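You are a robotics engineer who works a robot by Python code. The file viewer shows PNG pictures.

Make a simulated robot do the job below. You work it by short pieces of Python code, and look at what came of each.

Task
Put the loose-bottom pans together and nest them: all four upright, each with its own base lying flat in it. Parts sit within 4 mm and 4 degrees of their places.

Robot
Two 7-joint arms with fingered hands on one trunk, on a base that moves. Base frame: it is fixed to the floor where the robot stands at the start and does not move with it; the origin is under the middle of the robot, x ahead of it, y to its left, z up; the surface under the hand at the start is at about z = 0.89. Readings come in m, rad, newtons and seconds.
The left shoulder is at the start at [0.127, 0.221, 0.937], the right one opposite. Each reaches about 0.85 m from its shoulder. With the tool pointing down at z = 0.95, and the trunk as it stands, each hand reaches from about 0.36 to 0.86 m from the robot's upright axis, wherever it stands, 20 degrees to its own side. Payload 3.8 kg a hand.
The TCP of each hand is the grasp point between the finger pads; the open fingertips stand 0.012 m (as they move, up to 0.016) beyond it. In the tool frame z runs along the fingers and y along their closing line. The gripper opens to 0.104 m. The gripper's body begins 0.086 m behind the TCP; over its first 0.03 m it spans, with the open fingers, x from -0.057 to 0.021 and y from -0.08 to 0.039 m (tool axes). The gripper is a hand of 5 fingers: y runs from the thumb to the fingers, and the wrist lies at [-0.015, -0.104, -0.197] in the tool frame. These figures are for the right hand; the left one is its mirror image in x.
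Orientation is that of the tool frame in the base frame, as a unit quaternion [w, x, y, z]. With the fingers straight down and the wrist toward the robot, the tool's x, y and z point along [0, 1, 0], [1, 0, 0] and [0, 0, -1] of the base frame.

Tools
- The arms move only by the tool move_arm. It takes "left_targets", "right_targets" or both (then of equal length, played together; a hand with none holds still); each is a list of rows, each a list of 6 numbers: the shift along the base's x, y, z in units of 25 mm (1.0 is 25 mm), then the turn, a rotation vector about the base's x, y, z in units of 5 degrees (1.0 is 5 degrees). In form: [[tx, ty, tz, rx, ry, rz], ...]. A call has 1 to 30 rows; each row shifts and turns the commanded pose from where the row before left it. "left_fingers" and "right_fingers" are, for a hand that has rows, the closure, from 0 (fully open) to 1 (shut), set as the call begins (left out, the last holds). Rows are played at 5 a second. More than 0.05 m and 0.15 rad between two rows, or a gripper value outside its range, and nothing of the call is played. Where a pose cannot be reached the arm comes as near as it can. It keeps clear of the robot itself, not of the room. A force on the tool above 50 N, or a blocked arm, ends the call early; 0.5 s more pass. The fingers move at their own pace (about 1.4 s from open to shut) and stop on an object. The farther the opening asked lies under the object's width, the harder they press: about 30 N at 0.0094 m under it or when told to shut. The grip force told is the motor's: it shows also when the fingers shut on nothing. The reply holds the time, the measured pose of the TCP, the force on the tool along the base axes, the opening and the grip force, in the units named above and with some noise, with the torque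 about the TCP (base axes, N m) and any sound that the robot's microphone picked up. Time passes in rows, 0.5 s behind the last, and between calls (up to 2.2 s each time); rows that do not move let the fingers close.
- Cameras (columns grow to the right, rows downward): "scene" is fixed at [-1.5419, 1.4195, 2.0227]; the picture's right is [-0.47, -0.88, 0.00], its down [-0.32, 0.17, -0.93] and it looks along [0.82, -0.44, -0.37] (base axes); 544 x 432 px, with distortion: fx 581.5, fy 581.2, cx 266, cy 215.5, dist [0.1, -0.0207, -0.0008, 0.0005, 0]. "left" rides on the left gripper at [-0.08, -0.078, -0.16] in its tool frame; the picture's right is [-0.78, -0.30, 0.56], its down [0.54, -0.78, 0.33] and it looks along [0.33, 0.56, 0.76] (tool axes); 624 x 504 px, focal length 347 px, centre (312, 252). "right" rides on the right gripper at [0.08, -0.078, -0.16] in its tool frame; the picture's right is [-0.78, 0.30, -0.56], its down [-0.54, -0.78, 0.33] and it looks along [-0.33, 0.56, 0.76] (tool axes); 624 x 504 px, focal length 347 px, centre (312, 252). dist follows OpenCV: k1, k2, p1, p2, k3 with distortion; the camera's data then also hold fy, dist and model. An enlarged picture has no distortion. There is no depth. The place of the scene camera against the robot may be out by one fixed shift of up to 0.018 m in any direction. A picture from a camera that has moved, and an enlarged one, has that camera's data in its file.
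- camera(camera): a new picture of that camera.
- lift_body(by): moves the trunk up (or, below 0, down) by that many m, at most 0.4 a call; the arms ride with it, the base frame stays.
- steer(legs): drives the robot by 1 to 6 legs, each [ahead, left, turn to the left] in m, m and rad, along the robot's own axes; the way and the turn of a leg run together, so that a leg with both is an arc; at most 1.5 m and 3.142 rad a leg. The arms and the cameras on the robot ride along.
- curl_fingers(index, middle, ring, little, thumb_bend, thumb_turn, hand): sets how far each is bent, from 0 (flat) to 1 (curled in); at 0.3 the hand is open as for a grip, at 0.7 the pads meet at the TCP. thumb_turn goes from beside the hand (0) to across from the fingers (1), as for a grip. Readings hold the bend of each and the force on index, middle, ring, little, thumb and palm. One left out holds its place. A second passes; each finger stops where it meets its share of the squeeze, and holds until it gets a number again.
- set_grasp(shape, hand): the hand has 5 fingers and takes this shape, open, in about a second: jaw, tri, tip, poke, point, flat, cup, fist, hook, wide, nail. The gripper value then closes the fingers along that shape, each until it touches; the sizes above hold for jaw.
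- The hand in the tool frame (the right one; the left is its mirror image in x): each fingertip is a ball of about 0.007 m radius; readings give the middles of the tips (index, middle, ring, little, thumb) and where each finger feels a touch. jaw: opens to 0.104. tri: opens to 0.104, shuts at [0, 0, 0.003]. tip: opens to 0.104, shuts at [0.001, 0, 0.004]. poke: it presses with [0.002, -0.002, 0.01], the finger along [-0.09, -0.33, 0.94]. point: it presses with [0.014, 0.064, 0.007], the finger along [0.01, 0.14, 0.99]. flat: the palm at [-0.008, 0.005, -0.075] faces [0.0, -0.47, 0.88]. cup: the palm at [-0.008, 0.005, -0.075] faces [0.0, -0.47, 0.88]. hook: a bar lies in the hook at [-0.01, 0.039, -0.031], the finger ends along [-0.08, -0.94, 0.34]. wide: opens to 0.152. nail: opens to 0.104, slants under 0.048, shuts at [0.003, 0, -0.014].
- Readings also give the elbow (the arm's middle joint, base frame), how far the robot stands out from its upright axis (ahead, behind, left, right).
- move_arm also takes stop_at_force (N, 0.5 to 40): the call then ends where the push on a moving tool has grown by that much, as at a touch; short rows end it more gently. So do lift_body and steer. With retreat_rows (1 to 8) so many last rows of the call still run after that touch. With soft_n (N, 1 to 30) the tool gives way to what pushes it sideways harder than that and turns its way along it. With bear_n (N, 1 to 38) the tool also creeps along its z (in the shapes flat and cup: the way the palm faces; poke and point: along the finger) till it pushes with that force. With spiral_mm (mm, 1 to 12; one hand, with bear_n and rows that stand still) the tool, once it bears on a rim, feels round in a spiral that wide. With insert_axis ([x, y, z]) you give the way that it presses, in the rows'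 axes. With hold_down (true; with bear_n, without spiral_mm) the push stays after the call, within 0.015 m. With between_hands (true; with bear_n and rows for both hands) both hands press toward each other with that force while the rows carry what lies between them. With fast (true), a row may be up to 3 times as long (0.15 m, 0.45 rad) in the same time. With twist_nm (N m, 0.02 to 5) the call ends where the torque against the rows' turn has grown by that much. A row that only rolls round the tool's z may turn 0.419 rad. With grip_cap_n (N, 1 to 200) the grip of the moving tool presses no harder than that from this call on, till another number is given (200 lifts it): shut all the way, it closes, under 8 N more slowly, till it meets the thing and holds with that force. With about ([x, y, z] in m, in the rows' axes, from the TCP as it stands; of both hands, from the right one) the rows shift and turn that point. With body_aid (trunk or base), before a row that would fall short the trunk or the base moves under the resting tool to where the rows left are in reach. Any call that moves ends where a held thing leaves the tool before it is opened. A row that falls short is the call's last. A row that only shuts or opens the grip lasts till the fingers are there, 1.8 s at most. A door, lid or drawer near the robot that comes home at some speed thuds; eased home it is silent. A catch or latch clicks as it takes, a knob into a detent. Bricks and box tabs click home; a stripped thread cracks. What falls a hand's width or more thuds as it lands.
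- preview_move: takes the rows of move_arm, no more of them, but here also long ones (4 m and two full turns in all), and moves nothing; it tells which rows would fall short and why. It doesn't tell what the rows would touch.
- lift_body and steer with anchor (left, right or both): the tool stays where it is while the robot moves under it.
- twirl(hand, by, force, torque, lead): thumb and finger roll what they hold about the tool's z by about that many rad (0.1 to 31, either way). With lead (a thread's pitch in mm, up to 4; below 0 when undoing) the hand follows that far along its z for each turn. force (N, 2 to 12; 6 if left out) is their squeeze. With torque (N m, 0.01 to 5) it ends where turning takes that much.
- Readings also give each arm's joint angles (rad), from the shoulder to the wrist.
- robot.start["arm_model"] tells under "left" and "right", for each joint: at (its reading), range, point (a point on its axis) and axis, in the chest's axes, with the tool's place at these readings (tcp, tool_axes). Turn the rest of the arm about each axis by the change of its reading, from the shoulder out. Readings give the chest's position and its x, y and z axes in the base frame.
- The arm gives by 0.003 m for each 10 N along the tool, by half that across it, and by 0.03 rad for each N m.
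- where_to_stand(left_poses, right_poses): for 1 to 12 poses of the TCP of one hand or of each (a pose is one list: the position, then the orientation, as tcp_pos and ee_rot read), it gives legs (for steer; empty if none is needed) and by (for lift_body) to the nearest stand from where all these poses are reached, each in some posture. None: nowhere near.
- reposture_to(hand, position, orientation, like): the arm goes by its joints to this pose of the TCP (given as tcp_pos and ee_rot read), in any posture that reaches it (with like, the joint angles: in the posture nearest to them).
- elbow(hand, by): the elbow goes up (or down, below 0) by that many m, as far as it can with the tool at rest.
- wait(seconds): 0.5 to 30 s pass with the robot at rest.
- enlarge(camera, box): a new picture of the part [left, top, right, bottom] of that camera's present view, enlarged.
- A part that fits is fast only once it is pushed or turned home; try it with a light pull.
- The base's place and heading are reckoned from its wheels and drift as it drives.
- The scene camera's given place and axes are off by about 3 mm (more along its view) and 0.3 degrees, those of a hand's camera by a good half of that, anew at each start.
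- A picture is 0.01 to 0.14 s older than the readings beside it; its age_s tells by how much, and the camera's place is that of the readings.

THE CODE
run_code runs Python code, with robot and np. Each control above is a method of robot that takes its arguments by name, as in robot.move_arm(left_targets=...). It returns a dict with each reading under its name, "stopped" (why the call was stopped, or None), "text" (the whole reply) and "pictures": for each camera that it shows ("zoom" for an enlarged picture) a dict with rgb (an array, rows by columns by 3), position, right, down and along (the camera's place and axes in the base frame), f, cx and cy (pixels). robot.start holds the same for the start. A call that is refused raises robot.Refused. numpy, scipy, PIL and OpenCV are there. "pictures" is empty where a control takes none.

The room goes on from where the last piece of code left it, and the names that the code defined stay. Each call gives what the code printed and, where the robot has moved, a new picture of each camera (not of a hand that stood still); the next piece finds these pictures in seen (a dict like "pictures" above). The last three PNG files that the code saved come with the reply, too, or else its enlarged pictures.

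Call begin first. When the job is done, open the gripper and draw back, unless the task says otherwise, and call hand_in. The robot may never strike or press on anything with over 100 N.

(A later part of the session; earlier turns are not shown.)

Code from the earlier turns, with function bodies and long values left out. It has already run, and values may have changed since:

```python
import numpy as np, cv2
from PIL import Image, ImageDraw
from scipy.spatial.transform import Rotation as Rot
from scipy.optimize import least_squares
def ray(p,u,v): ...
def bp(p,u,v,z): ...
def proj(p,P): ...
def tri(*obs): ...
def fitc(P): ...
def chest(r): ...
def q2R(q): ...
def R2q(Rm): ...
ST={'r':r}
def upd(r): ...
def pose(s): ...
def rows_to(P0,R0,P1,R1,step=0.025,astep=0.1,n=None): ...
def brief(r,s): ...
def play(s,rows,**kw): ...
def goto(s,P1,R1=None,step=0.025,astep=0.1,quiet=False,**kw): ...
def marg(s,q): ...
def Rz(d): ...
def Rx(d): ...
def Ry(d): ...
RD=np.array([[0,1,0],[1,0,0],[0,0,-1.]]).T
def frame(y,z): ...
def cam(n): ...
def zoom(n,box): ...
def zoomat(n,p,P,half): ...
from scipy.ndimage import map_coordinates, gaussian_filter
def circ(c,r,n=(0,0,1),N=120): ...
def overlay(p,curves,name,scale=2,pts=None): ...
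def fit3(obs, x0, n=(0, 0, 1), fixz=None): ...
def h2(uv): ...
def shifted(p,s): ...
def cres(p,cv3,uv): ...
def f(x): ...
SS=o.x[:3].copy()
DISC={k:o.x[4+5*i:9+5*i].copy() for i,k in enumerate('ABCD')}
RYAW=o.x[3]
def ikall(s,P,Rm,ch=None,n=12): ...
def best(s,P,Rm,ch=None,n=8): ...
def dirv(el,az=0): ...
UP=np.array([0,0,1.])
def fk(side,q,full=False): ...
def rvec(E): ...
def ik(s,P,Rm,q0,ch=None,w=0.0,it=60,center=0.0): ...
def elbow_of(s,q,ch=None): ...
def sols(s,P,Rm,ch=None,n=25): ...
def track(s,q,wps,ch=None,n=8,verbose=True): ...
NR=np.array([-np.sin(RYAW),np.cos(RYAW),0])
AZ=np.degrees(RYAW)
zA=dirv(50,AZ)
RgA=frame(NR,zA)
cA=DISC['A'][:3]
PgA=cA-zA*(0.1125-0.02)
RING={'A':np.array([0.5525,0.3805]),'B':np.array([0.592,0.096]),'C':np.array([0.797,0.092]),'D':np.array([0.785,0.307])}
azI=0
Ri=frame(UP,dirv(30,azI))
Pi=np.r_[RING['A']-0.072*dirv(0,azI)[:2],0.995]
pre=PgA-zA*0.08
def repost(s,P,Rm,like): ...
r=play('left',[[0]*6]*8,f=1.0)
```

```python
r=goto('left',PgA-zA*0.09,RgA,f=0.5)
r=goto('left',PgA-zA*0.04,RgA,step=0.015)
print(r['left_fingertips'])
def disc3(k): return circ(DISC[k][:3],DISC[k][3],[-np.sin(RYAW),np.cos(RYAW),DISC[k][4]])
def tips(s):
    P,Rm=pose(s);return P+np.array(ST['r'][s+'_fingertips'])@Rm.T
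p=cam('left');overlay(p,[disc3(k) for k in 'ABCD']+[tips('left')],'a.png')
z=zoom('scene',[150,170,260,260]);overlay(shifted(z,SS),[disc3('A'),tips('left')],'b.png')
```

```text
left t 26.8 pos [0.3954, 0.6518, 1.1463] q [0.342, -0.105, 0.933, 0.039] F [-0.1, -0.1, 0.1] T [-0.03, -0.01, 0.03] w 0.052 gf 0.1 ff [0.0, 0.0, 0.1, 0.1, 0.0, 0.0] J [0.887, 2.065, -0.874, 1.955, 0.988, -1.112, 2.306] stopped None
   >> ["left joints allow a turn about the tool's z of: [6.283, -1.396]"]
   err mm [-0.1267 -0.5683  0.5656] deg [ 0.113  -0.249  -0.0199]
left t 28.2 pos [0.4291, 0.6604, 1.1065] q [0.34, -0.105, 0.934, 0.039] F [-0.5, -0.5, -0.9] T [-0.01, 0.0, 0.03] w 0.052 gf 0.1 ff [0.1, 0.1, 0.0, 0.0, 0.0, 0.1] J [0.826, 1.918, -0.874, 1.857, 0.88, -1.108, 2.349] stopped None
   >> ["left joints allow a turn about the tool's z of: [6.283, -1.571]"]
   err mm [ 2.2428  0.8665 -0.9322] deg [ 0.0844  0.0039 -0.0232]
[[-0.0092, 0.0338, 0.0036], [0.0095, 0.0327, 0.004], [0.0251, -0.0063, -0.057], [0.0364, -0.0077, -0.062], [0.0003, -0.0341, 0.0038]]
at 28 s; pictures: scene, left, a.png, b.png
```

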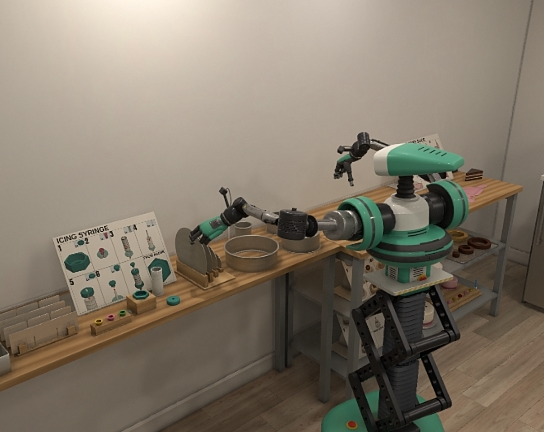

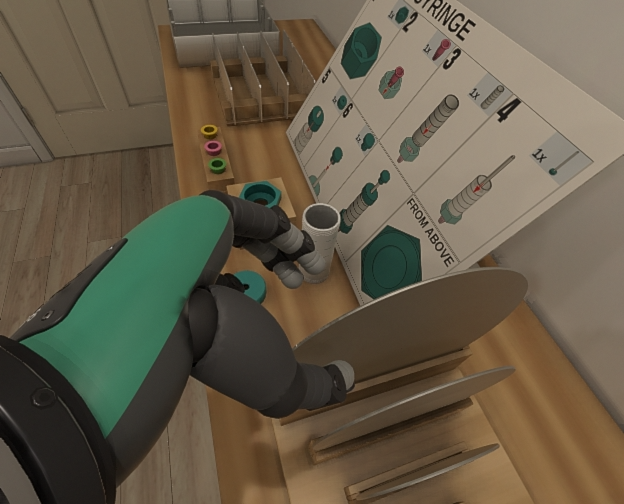

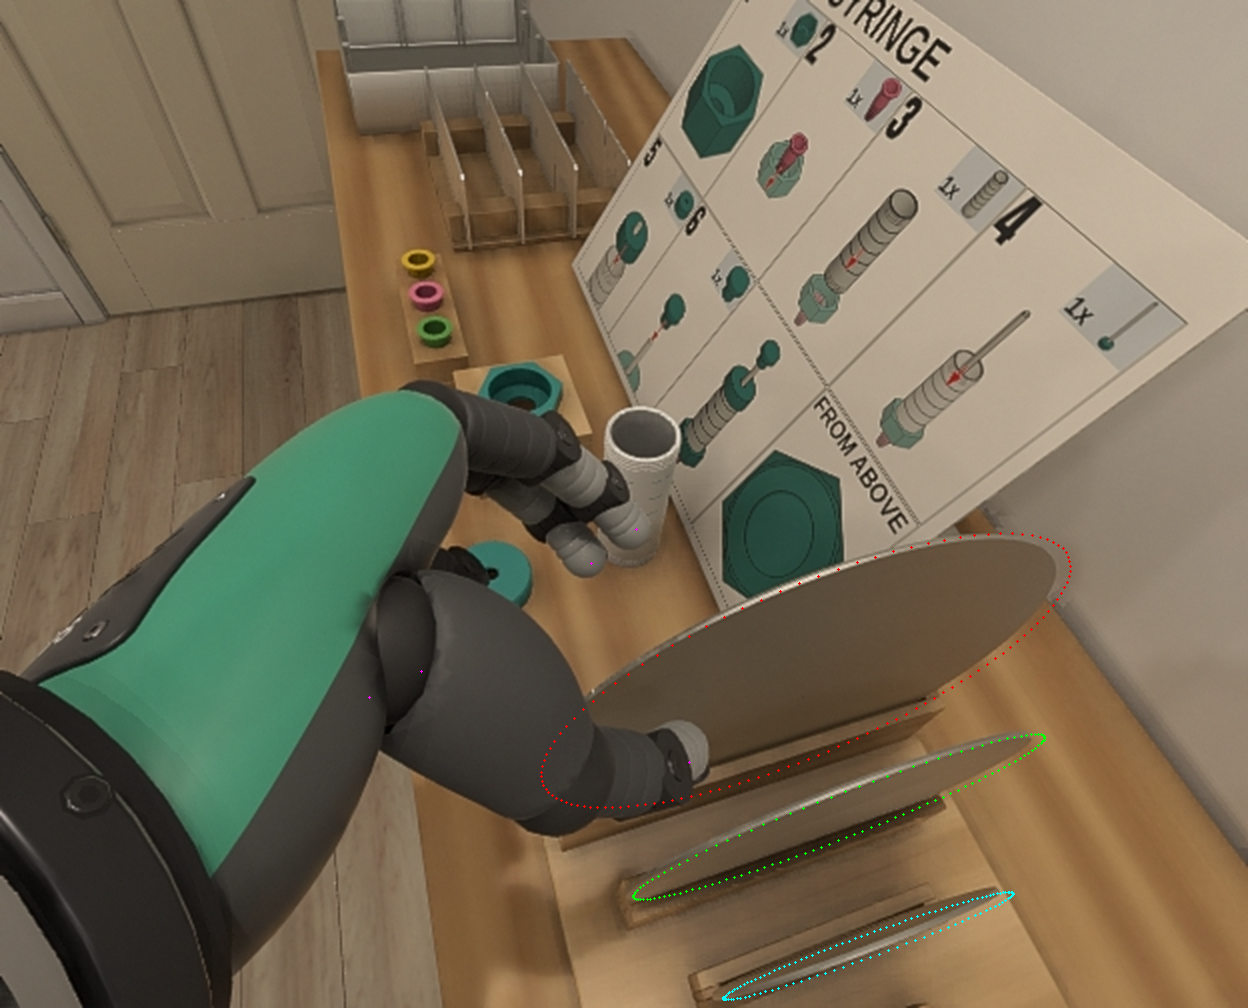

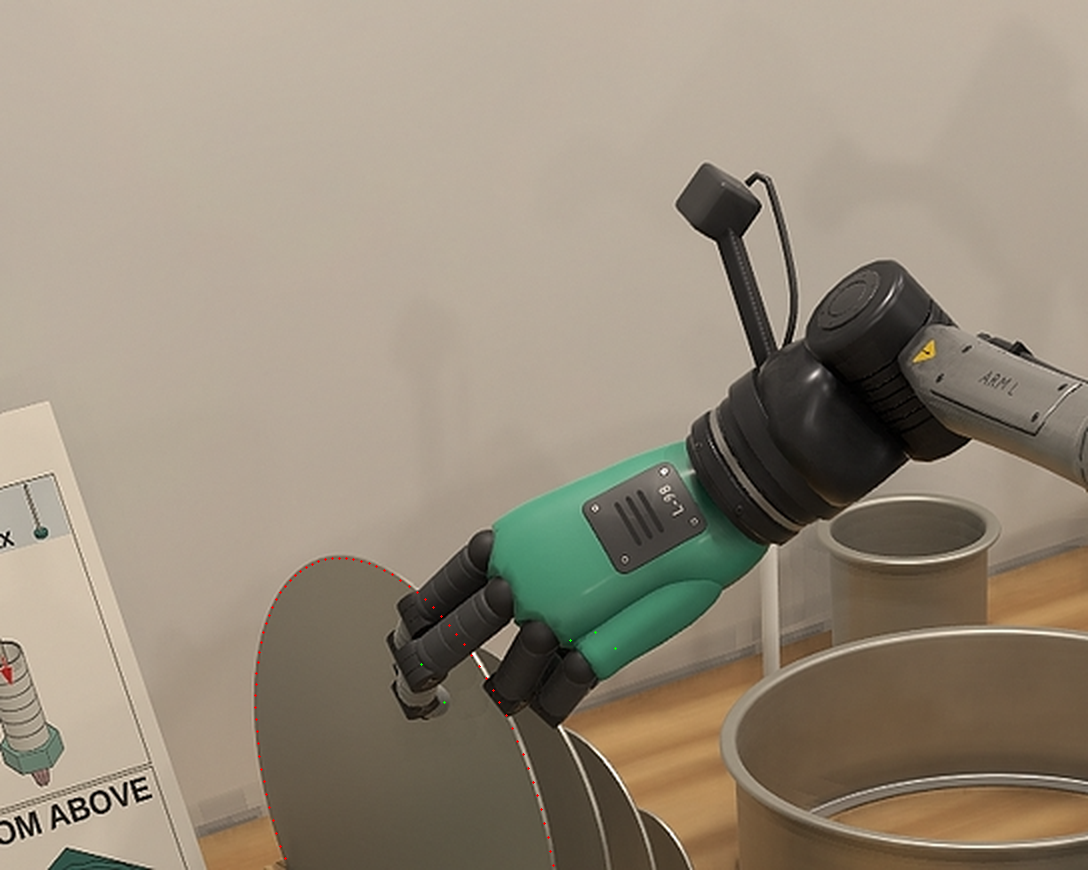

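```python
r=goto('left',PgA-zA*0.002+NR*0.001,RgA,step=0.01,stop_at_force=6)
r=play('left',[[0]*6]*8,f=1.0);brief(r,'left');print(r['left_fingertips'],r['left_bend'])
```

```text
left t 30.1 pos [0.4483, 0.6667, 1.0793] q [0.338, -0.106, 0.934, 0.034] F [0.1, 0.1, 0.9] T [-0.01, -0.02, -0.01] w 0.052 gf 0.1 ff [0.0, 0.1, 0.0, 0.0, 0.1, 0.1] J [0.794, 1.813, -0.867, 1.772, 0.82, -1.105, 2.351] stopped None
   >> ["left joints allow a turn about the tool's z of: [1.396, -1.745]"]
   err mm [-2.1454  0.7461  0.9775] deg [-0.514   0.1532 -0.1022]
left t 33.4 pos [0.4506, 0.6655, 1.0793] q [0.339, -0.106, 0.934, 0.036] F [0.7, -0.9, 0.5] T [0.02, -0.04, 0.03] w 0.0 gf 30.2 ff [13.1, 11.7, 0.0, 0.1, 26.6, 0.1] J [0.792, 1.812, -0.867, 1.772, 0.819, -1.105, 2.354] stopped None
   >> ["left joints allow a turn about the tool's z of: [1.396, -1.745]"]
[[-0.0074, 0.0038, 0.0036], [0.008, 0.0039, 0.0031], [0.0247, -0.0066, -0.0652], [0.0376, -0.0062, -0.0702], [0.0006, -0.0068, 0.0023]] [0.7, 0.71, 1.0, 1.0, 0.7, 1.0]
at 33 s; pictures: scene, left
```

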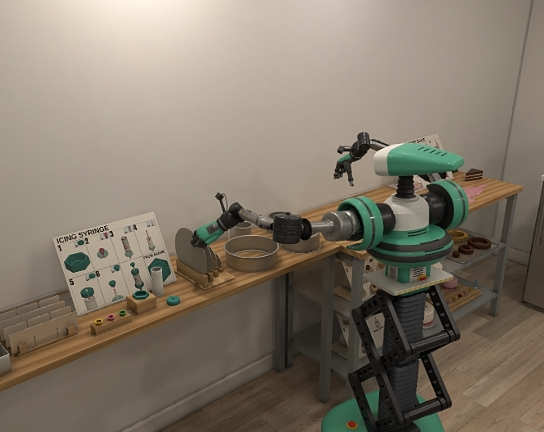

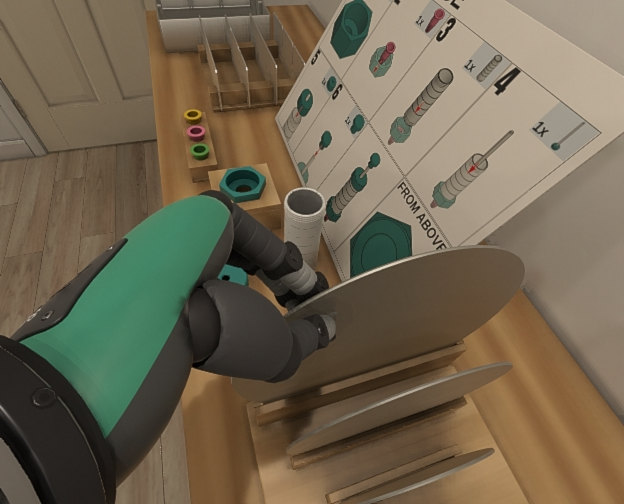

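```python
def wait(t=1.0):
    return upd(robot.wait(seconds=t))
def mv(s,d,rot=(0,0,0),n=None,step=0.008,astep=0.08,hold=0,**kw):
    d=np.array(d,float);rv=np.radians(np.array(rot,float))
    if n is None:n=max(1,int(np.ceil(max(np.linalg.norm(d)/step,np.linalg.norm(rv)/astep))))
    r=play(s,[list(map(float,np.r_[d/n/0.025,np.degrees(rv)/n/5]))]*n+[[0]*6]*hold,**kw);brief(r,s);return r
r=wait(1);brief(r,'left')
P_g,R_g=pose('left');cT=R_g.T@(cA-P_g);print('disc centre in tool',cT)
r=mv('left',[0,0,0.03],step=0.005,hold=4)
P,Rm=pose('left');p=cam('left')
overlay(p,[circ(P+Rm@cT,0.112,Rm[:,1])],'a.png')
```

```text
left t 34.4 pos [0.4506, 0.6656, 1.0793] q [0.338, -0.107, 0.934, 0.036] F [1.4, -1.4, 0.2] T [0.0, -0.01, 0.08] w 0.0 gf 30.0 ff [13.2, 11.7, 0.1, 0.0, 26.5, 0.0] J [0.792, 1.812, -0.867, 1.772, 0.819, -1.105, 2.354] stopped None
disc centre in tool [ 0.0003 -0.0003  0.0952]
left t 36.4 pos [0.448, 0.6659, 1.1079] q [0.337, -0.106, 0.935, 0.035] F [0.1, 0.2, -2.0] T [0.02, 0.12, -0.01] w 0.0 gf 29.6 ff [12.5, 13.9, 0.0, 0.1, 26.2, 0.0] J [0.819, 1.822, -0.812, 1.768, 0.869, -1.157, 2.281] stopped None
   >> ["left joints allow a turn about the tool's z of: [6.283, -1.571]"]
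at 36 s; pictures: scene, left, a.png
```

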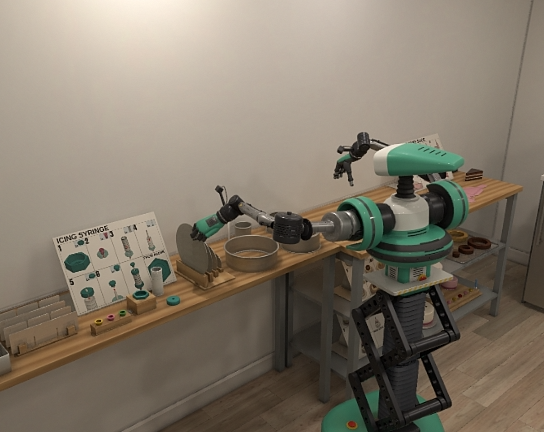

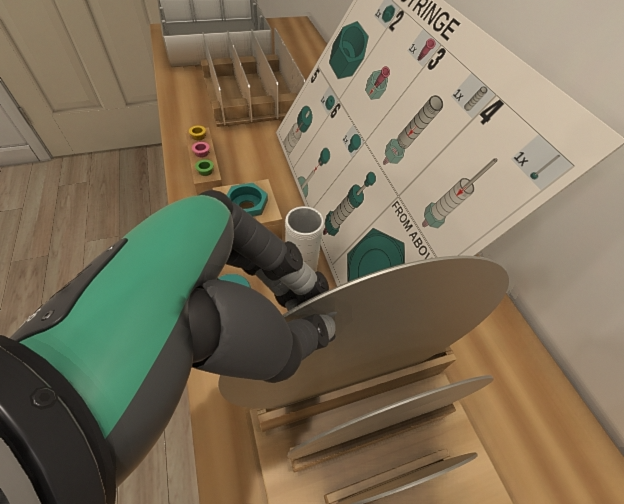

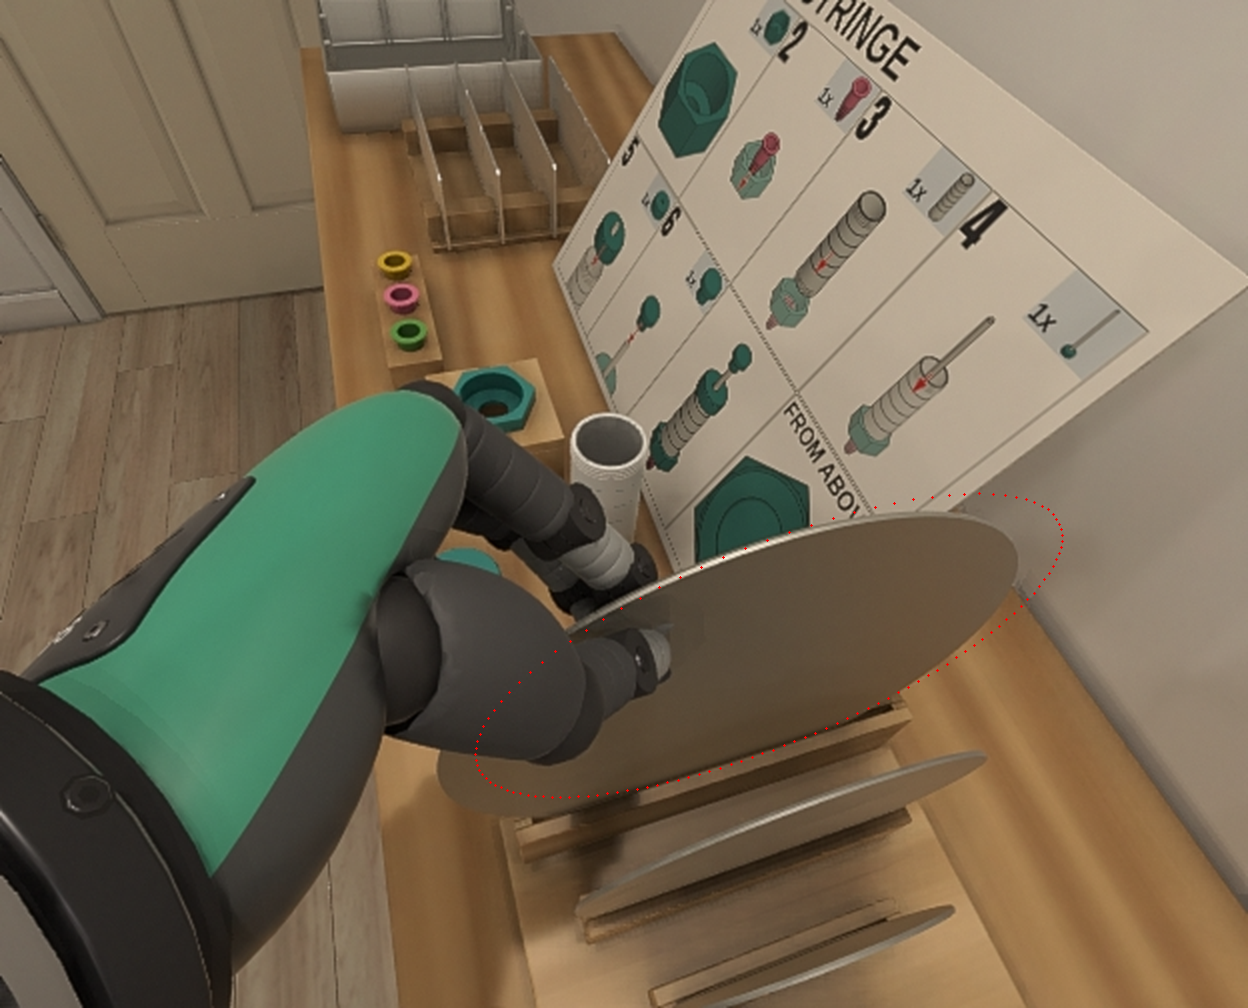

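```python
p0=p
r=wait(3);brief(r,'left');print(r['left_fingertips'])
p=cam('left')
a=np.array(p0['rgb']).astype(float);b=np.array(p['rgb']).astype(float)
Image.fromarray(np.clip(128+(b-a)*3,0,255).astype(np.uint8)).save('a.png')
```

```text
left t 39.4 pos [0.4481, 0.6659, 1.1077] q [0.337, -0.106, 0.935, 0.035] F [0.3, 0.0, -1.7] T [0.02, 0.07, 0.02] w 0.0 gf 30.4 ff [12.4, 13.8, 0.0, 0.1, 26.2, 0.1] J [0.817, 1.822, -0.812, 1.768, 0.869, -1.157, 2.281] stopped None
[[-0.0074, 0.0038, 0.0036], [0.0083, 0.0042, 0.0018], [0.0254, -0.0042, -0.0656], [0.0377, -0.005, -0.0706], [0.0006, -0.0068, 0.0023]]
at 39 s; pictures: scene, a.png
```

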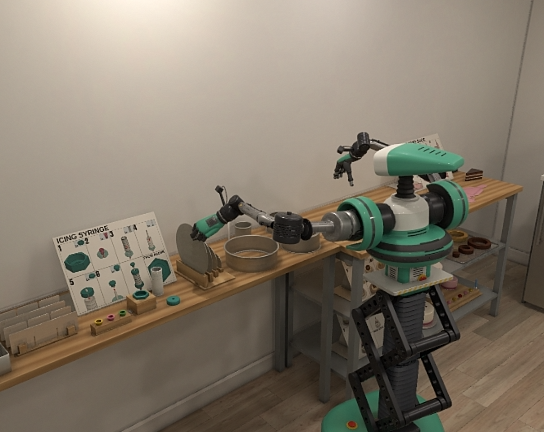

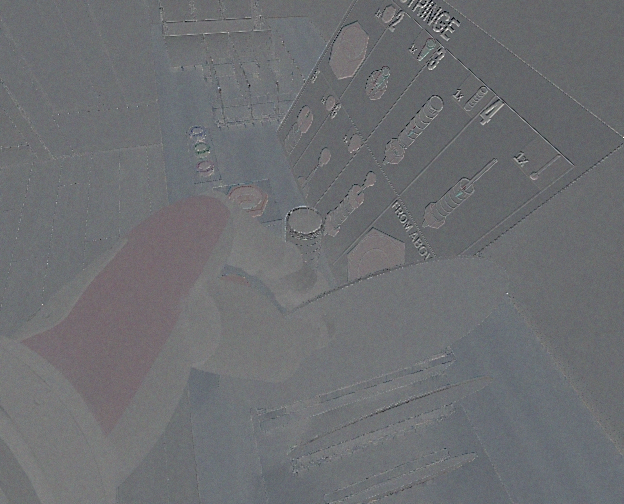

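```python
r=mv('left',[0,0,0.045],step=0.005,hold=4)
p=cam('left')
a=np.array(p0['rgb']).astype(float);b=np.array(p['rgb']).astype(float)
P,Rm=pose('left')
overlay(p,[circ(P+Rm@cT,0.112,Rm[:,1])],'a.png')
```

```text
left t 42.1 pos [0.4494, 0.6665, 1.154] q [0.337, -0.105, 0.935, 0.034] F [-0.1, 0.7, -2.0] T [-0.02, 0.06, -0.02] w 0.0 gf 29.7 ff [12.6, 13.6, 0.1, 0.0, 26.1, 0.0] J [0.852, 1.812, -0.709, 1.742, 0.922, -1.246, 2.168] stopped None
   >> ["left joints allow a turn about the tool's z of: [6.283, -1.571]"]
at 42 s; pictures: scene, left, a.png
```

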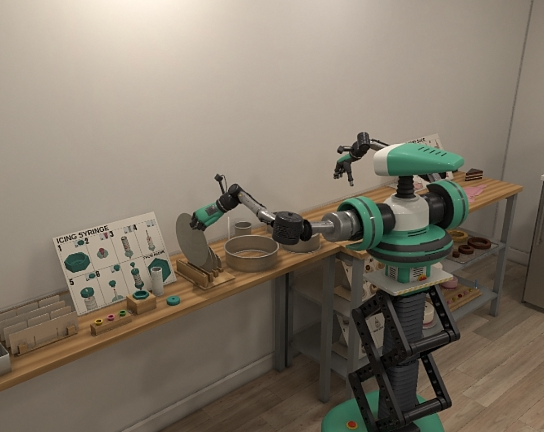

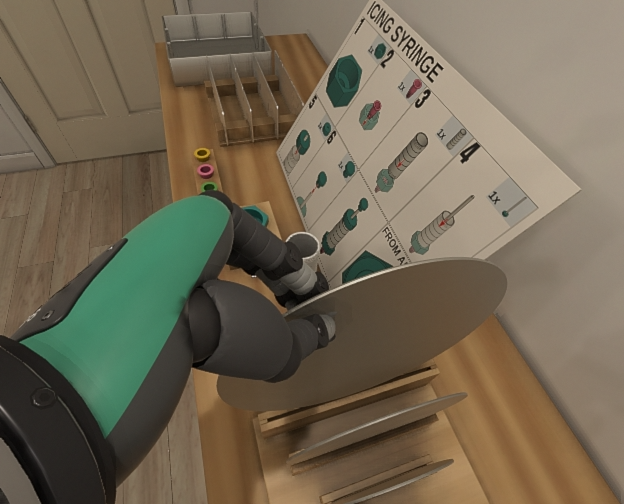

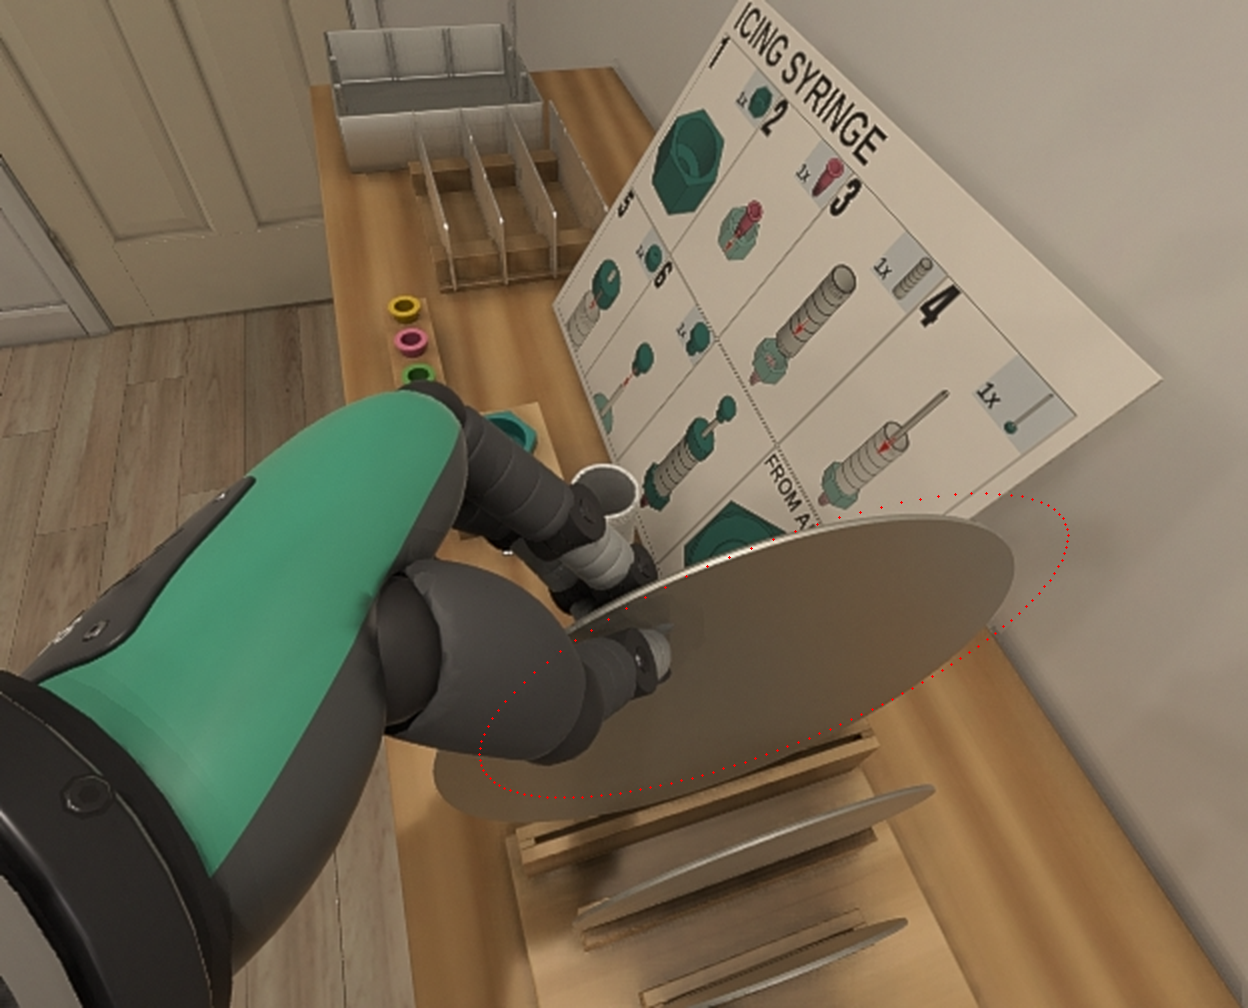

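```python
P,Rm=pose('left')
w1=([0.47,0.655,1.29],RgA);w2=([0.52,0.45,1.29],frame([0,1,1],dirv(60,5)));w3=([0.50,0.38,1.22],frame(UP,dirv(60,0)))
track('left',np.array(ST['r']['left_joint angles']),[w1,w2,w3,([0.49,0.38,1.12],frame(UP,dirv(30,0))),(Pi,Ri)])
track('right',np.array(ST['r']['right_joint angles']),[([0.55,0.14,1.2],Rz(70)@RD)])
r=goto('right',[0.55,0.14,1.2],Rz(70)@RD)
r=goto('left',*w1,step=0.012)
r=goto('left',*w2,step=0.012,astep=0.05)
r=goto('left',*w3,step=0.012,astep=0.05)
```

```text
[ 1.21  1.33 -0.38  1.51  0.57 -1.74  1.69] marg 0.27 err 0.0 jump 0.12 elb [0.1136 0.5032 1.2123]
    [ 1.48  1.21 -0.74  1.85  0.69 -1.81  1.47] marg 0.2 err 0.0 jump 0.07 elb [0.1533 0.4883 1.2228]
    [ 1.28  1.71 -0.86  2.14  1.19 -0.81  0.66] marg 0.32 err 0.0 jump 0.17 elb [0.0185 0.5142 1.2457]
    [ 1.66  1.88 -1.91  2.3  -0.86 -0.57  2.23] marg 0.18 err 0.0 jump 0.31 elb [-0.0311  0.5089  1.2093]
    [ 1.18  1.65 -1.87  2.11 -1.23 -0.95  2.56] marg 0.22 err 0.0 jump 0.08 elb [0.0315 0.5153 1.2104]
    [ 1.82 -0.02 -1.23  0.87  1.69 -1.32 -0.31] marg 0.37 err 0.0 jump 0.25 elb [ 0.315  -0.1858  1.2816]
right t 45.3 pos [0.549, 0.1386, 1.2013] q [-0.003, 0.17, 0.985, 0.001] F [0.2, 0.1, -0.9] T [-0.02, -0.03, -0.02] w 0.104 gf 0.1 ff [0.0, 0.0, 0.0, 0.0, 0.1, 0.0] J [1.789, -0.035, -1.157, 0.866, 1.62, -1.36, -0.305] stopped None
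   >> ["right joints allow a turn about the tool's z of: [1.745, -0.349]"]
   err mm [-1.  -1.4  1.3] deg [0.1726 0.3188 0.4157]
left t 48.1 pos [0.4714, 0.6543, 1.2884] q [0.341, -0.107, 0.933, 0.042] F [-0.2, 0.0, -2.4] T [-0.04, 0.1, 0.02] w 0.0 gf 30.1 ff [12.6, 13.7, 0.0, 0.0, 26.2, 0.0] J [1.161, 1.33, -0.353, 1.522, 0.555, -1.738, 1.696] stopped None
   >> ["left joints allow a turn about the tool's z of: [1.222, -1.222]"]
   err mm [ 1.4 -0.7 -1.6] deg [ 0.344  -0.1146  0.3154]
left t 52.2 pos [0.5207, 0.4528, 1.2918] q [0.247, 0.21, 0.943, 0.077] F [-0.1, -0.8, -1.5] T [0.04, 0.11, -0.01] w 0.0 gf 30.0 ff [13.6, 12.4, 0.0, 0.0, 26.1, 0.1] J [1.251, 1.115, -0.468, 1.857, 0.567, -1.859, 1.377] stopped None
   >> ["left joints allow a turn about the tool's z of: [2.967, -0.349]"]
   err mm [0.7 2.8 1.8] deg [-0.0736  0.0095 -0.1145]
left t 57.2 pos [0.4981, 0.3777, 1.221] q [0.185, 0.682, 0.684, 0.183] F [-0.3, -0.3, -2.2] T [0.01, 0.04, -0.02] w 0.0 gf 30.5 ff [14.8, 12.6, 0.0, 0.0, 27.7, 0.1] J [0.876, 1.817, -0.538, 2.154, 1.201, -0.696, 0.738] stopped None
   >> ["left joints allow a turn about the tool's z of: [3.316, -1.396]"]
   err mm [-1.9 -2.3  1. ] deg [-0.1984 -0.155   0.1146]
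at 57 s; pictures: scene, right, left
```

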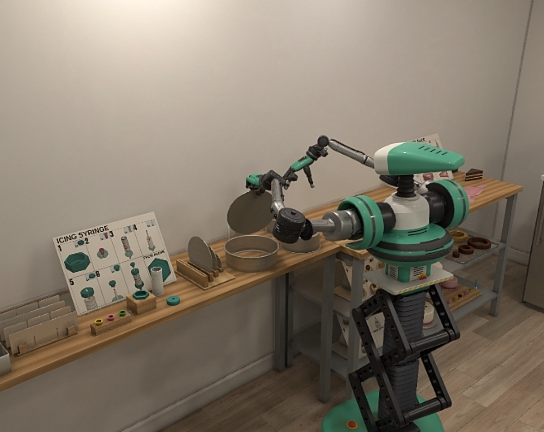

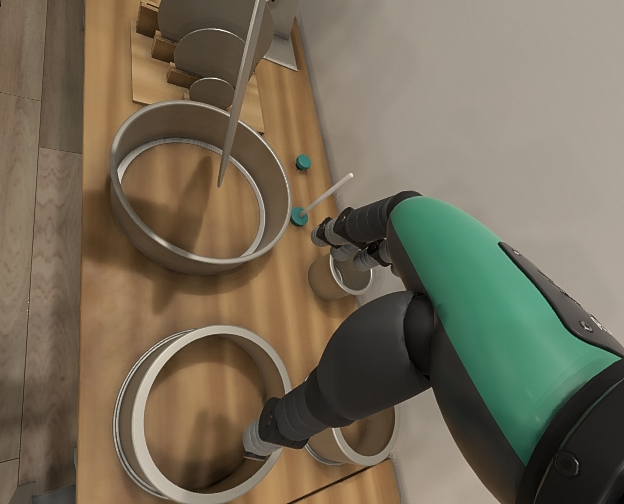

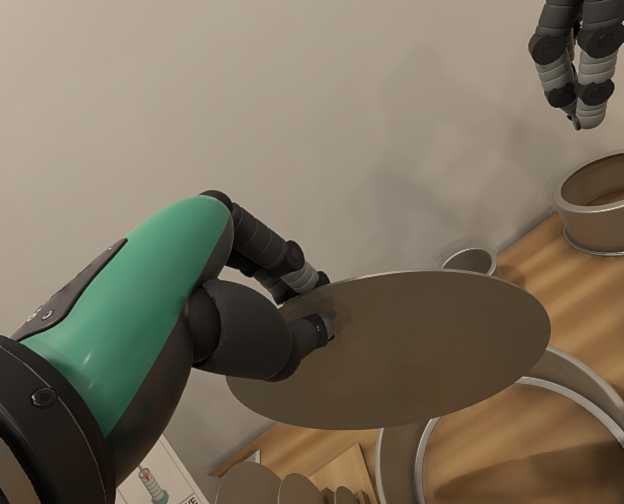

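```python
def nrm(a,b,n0):
    n0=np.array(n0,float);n0/=np.linalg.norm(n0);e1=np.cross(n0,[0,1,0]) if abs(n0[1])<0.9 else np.cross(n0,[0,0,1]);e1/=np.linalg.norm(e1);e2=np.cross(n0,e1)
    n=n0+a*e1+b*e2;return n/np.linalg.norm(n)
def fitdisc(obs,c0,n0,r,extra=None):
    def f(x):
        n=nrm(x[3],x[4],n0);cv=circ(x[:3],r,n,720);e=[]
        for p,uv in obs:e+=cres(p,cv,uv)
        if extra:e+=extra(x[:3],n)
        return np.array(e)
    o=least_squares(f,np.r_[c0,0,0],x_scale=[.01,.01,.01,.1,.1],loss='soft_l1')
    return o.x[:3],nrm(o.x[3],o.x[4],n0),o.fun
def edges(p,cv3,w=4,sig=0.8,thr=2.0):
    im=np.array(p['rgb']).astype(float);im=np.stack([gaussian_filter(im[...,k],sig) for k in range(3)],-1)
    H,W=im.shape[:2];cv=proj(p,cv3);out=[];s=np.arange(-w,w+.01,0.25)
    for i in range(len(cv)):
        t=cv[(i+1)%len(cv)]-cv[i-1];t/=np.linalg.norm(t);n=np.array([t[1],-t[0]]);pts=cv[i]+np.outer(s,n)
        if pts.min()<1 or pts[:,0].max()>W-2 or pts[:,1].max()>H-2: continue
        v=np.stack([map_coordinates(im[...,k],[pts[:,1],pts[:,0]],order=1) for k in range(3)],-1)
        g=np.linalg.norm(v[4:]-v[:-4],axis=1);j=g.argmax()
        if g[j]>thr and 0<j<len(g)-1: out.append(pts[j+2])
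    return out
P,Rm=pose('left')
pl=seen['left'];pr=seen['right']
pinch=P+Rm@[0,-0.0015,0.003]
c,n,e=fitdisc([(pl,[(551,328),(525,290),(470,273),(400,271),(330,286),(227,383),(260,414),(350,430),(440,416),(520,376)]),(pr,[(219,187),(240,80),(259,0)])],P+Rm@cT,Rm[:,1],0.112,extra=lambda c,n:[((pinch-c)@n)*1000])
print(c,n,np.round(e,1));print('tool',Rm.T@(c-P),Rm.T@n,'tilt',np.degrees(np.arccos(abs(n[2]))))
z=shifted(zoom('scene',[210,165,320,275]),SS)
RAD={'A':0.1143,'B':0.0889,'C':0.0635,'D':0.0381};TZ=0.889;HT=0.076
def ringc(k,c=None,z0=None):
    c=RING[k] if c is None else c;z0=TZ if z0 is None else z0
    return [circ(np.r_[c[:2],z0+HT-0.0015],RAD[k]+0.0078),circ(np.r_[c[:2],z0+0.002],RAD[k]-0.011)]
overlay(pl,[circ(c,0.112,n)]+ringc('A'),'a.png');overlay(pr,[circ(c,0.112,n)]+ringc('A'),'b.png');overlay(z,[circ(c,0.112,n)]+ringc('A'),'c.png')
```

```text
[0.5227 0.3878 1.1335] [ 0.9621 -0.0943  0.2559] [-2.2 -0.3  0.2  0.9  0.3 -1.3 -0.7  0.9  0.2 -2.4 -4.3 -0.8 -0.2 -1. ]
tool [ 0.0103 -0.0227  0.088 ] [-0.0971  0.9601  0.2622] tilt 75.1722141105755
at 57 s; pictures: a.png, b.png, c.png
```

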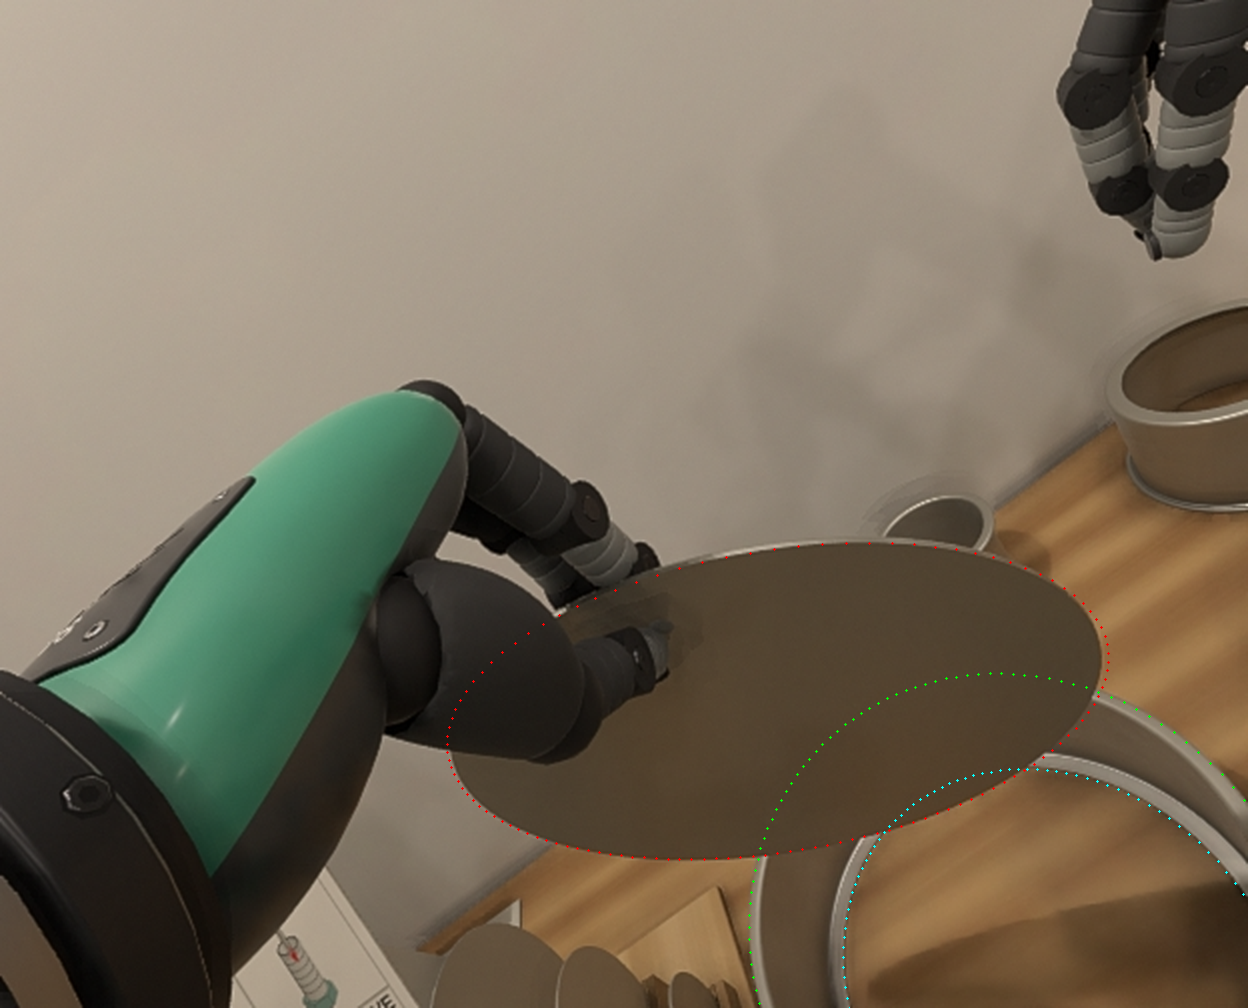

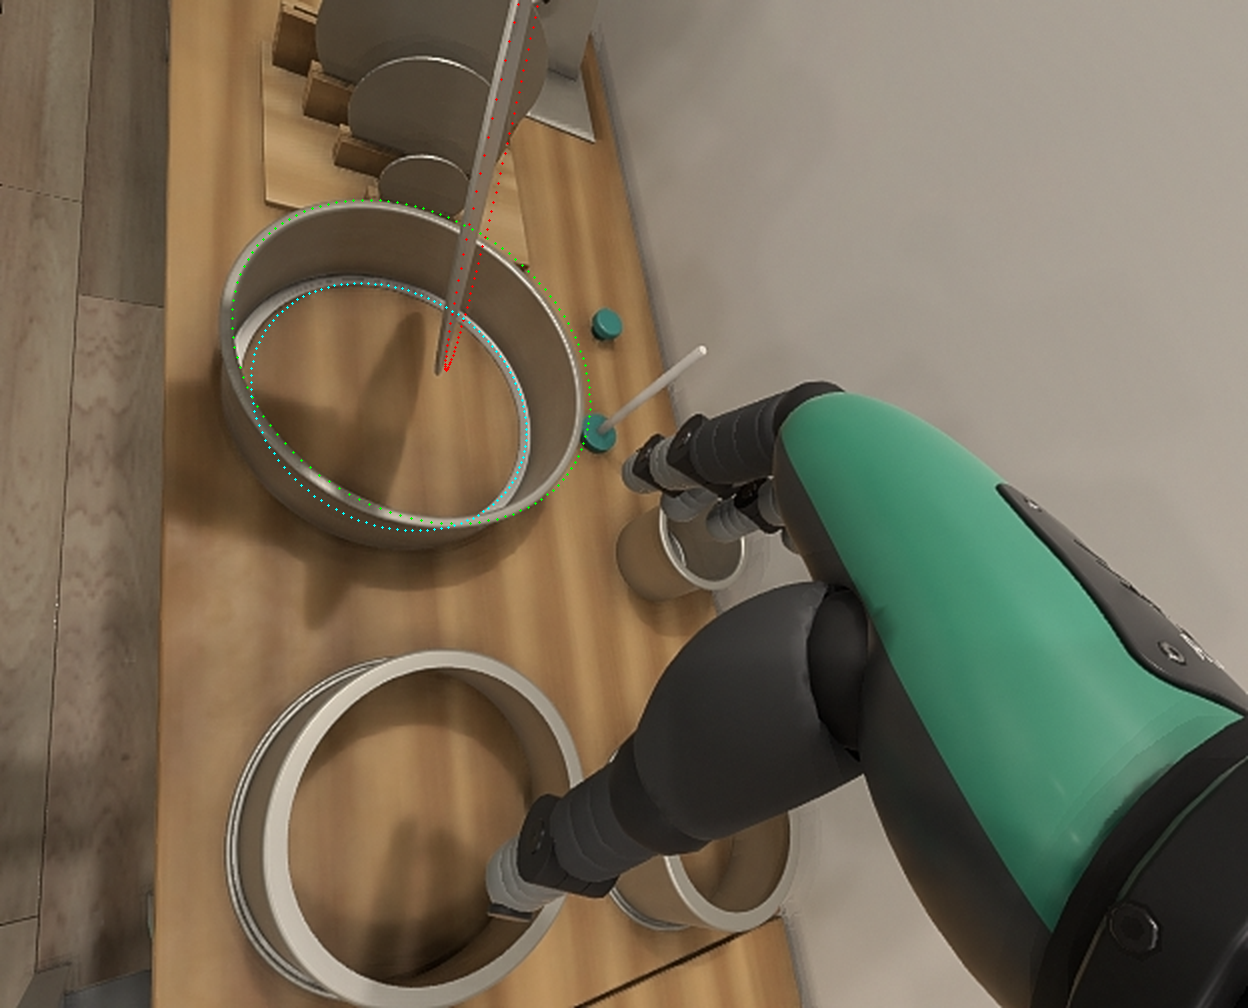

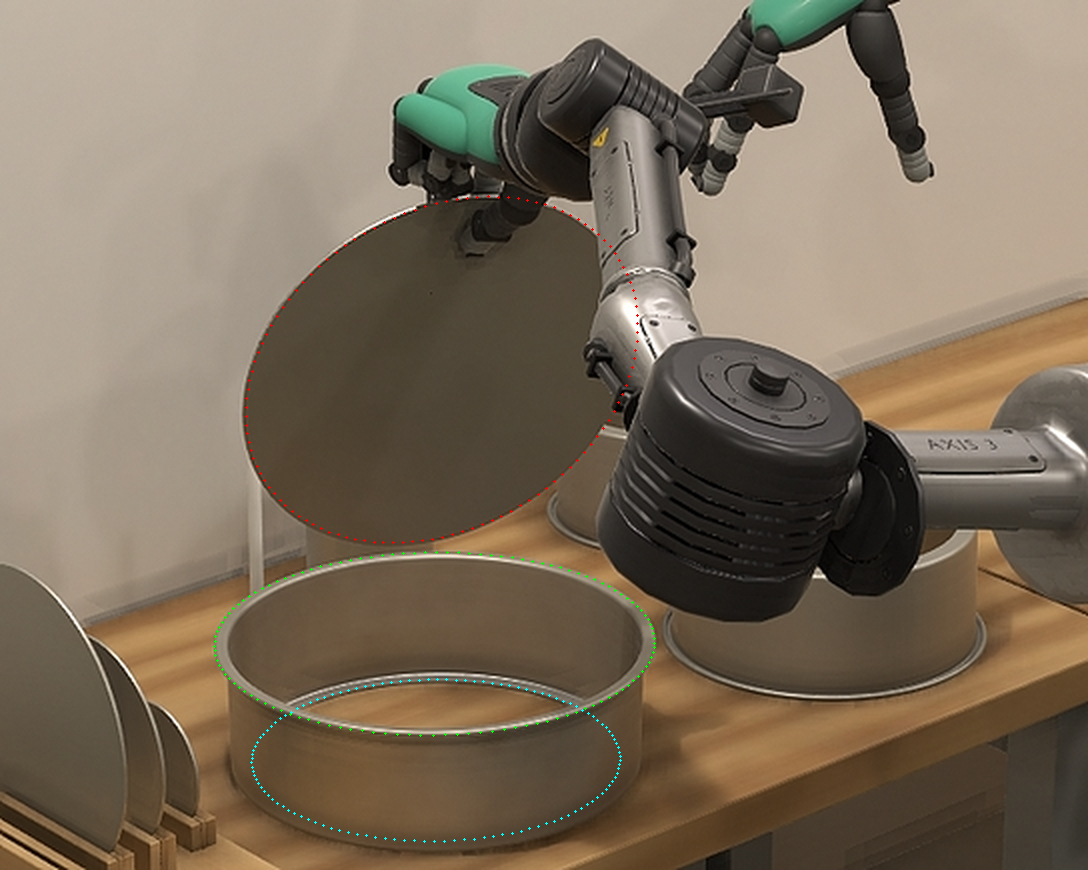

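```python
r=upd(robot.set_grasp(shape='tri',hand='right'))
FM={}
for b in [0.6,0.68,0.72,0.76,0.8,0.85,0.9]:
    r=upd(robot.curl_fingers(index=b,middle=b,hand='right'));FM[b]=np.array(r['right_fingertips']);print(b,r['right_bend'],r['right_fingertips'][:2])
r=upd(robot.curl_fingers(index=0.3,middle=0.3,hand='right'))
for b in [0.1,0.5,0.6,0.7,0.75,0.8,0.9]:
    r=upd(robot.curl_fingers(thumb_bend=b,hand='right'));print(b,r['right_bend'],r['right_fingertips'][4])
brief(r,'left');print(r['left_fingertips'])
```

```text
0.6 [0.59, 0.6, 0.95, 0.96, 0.33, 0.97] [[0.0056, 0.0198, 0.0036], [-0.011, 0.0203, 0.0039]]
0.68 [0.68, 0.68, 0.95, 0.96, 0.33, 0.97] [[0.0059, 0.0087, 0.0036], [-0.0113, 0.0102, 0.0033]]
0.72 [0.72, 0.72, 0.95, 0.96, 0.3, 0.97] [[0.0046, 0.0016, 0.0012], [-0.0107, 0.0027, 0.0003]]
0.76 [0.76, 0.76, 0.95, 0.96, 0.34, 0.98] [[0.0047, -0.0058, -0.0058], [-0.0101, -0.0029, -0.0073]]
0.8 [0.8, 0.8, 0.95, 0.96, 0.33, 0.98] [[0.0051, -0.0121, -0.0129], [-0.0091, -0.01, -0.0163]]
0.85 [0.85, 0.85, 0.95, 0.96, 0.33, 0.99] [[0.0051, -0.0155, -0.0244], [-0.0089, -0.0133, -0.0286]]
0.9 [0.9, 0.9, 0.95, 0.96, 0.33, 0.99] [[0.0037, -0.0161, -0.0381], [-0.0088, -0.0144, -0.0391]]
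0.1 [0.47, 0.3, 0.95, 0.96, 0.0, 0.98] [-0.0009, -0.075, -0.0062]
0.5 [0.31, 0.3, 0.95, 0.96, 0.47, 0.97] [0.0045, -0.0367, 0.0038]
0.6 [0.31, 0.3, 0.95, 0.96, 0.47, 0.98] [0.0054, -0.0222, 0.0041]
0.7 [0.31, 0.3, 0.95, 0.96, 0.73, 0.98] [0.0061, -0.009, 0.0041]
0.75 [0.31, 0.3, 0.95, 0.96, 0.77, 0.99] [0.0073, 0.0013, 0.0001]
0.8 [0.31, 0.3, 0.95, 0.96, 0.81, 0.99] [0.0081, 0.0095, -0.0056]
0.9 [0.31, 0.3, 0.95, 0.96, 0.9, 0.99] [0.0106, 0.0253, -0.0181]
left t 73.4 pos [0.4984, 0.3778, 1.2209] q [0.186, 0.682, 0.684, 0.182] F [-0.1, 1.0, -1.5] T [0.01, 0.06, -0.02] w 0.0 gf 29.6 ff [14.9, 13.0, 0.1, 0.1, 28.6, 0.0] J [0.876, 1.817, -0.538, 2.154, 1.203, -0.696, 0.738] stopped None
[[-0.0075, 0.0029, 0.0043], [0.0088, 0.0043, 0.0033], [0.0254, -0.0042, -0.0656], [0.0377, -0.005, -0.0706], [0.0004, -0.0074, 0.0021]]
at 73 s; pictures: scene, right
```

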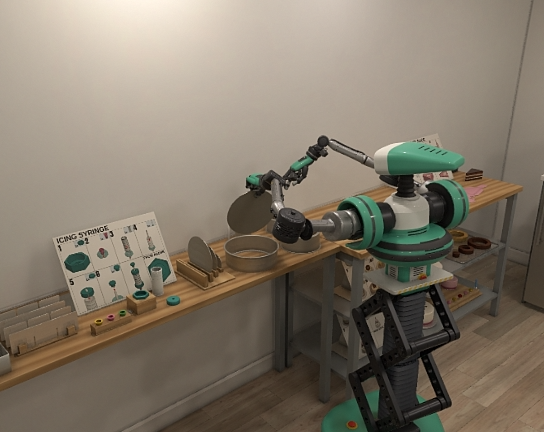

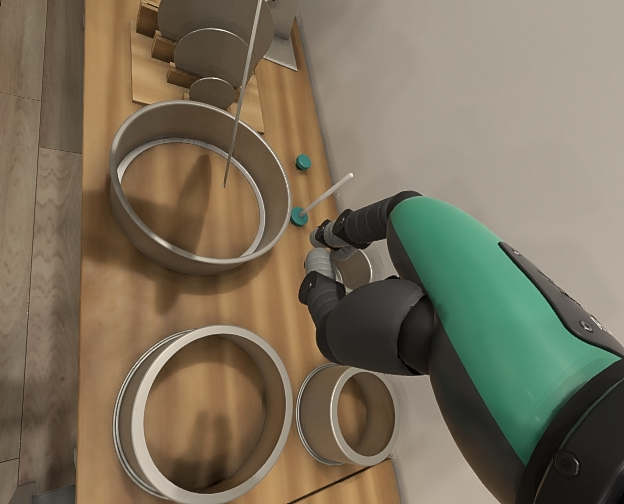

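```python
r=upd(robot.set_grasp(shape='jaw',hand='right'))
r=goto('left',[0.49,0.372,1.17],frame(UP,dirv(40,0)),step=0.008,astep=0.03)
r=wait(1);brief(r,'left');print(r['left_fingertips'])
pl=cam('left');pr=cam('right');ps=shifted(zoom('scene',[210,175,320,285]),SS)
overlay(pl,[],'a.png');overlay(pr,[],'b.png');overlay(ps,[],'c.png')
```

```text
left t 77.7 pos [0.4894, 0.371, 1.1699] q [0.297, 0.641, 0.641, 0.299] F [1.0, 0.4, -1.9] T [0.0, 0.08, -0.02] w 0.0 gf 29.6 ff [15.1, 13.8, 0.1, 0.0, 30.1, 0.0] J [1.323, 1.899, -1.332, 2.356, -0.072, -0.469, 1.707] stopped None
   >> ["left joints allow a turn about the tool's z of: [5.411, -2.094]"]
   err mm [-0.6 -1.  -0.1] deg [0.1469 0.1327 0.0685]
left t 79.1 pos [0.4895, 0.3709, 1.1699] q [0.297, 0.642, 0.64, 0.299] F [-0.8, -0.3, -1.9] T [-0.03, 0.08, 0.02] w 0.0 gf 30.1 ff [15.2, 13.8, 0.0, 0.1, 30.1, 0.1] J [1.321, 1.899, -1.33, 2.356, -0.07, -0.469, 1.705] stopped None
[[-0.0075, 0.0029, 0.0043], [0.0088, 0.0043, 0.0033], [0.0254, -0.0042, -0.0656], [0.0377, -0.005, -0.0706], [0.0004, -0.0074, 0.0021]]
at 81 s; pictures: scene, right, left, a.png, b.png, c.png
```

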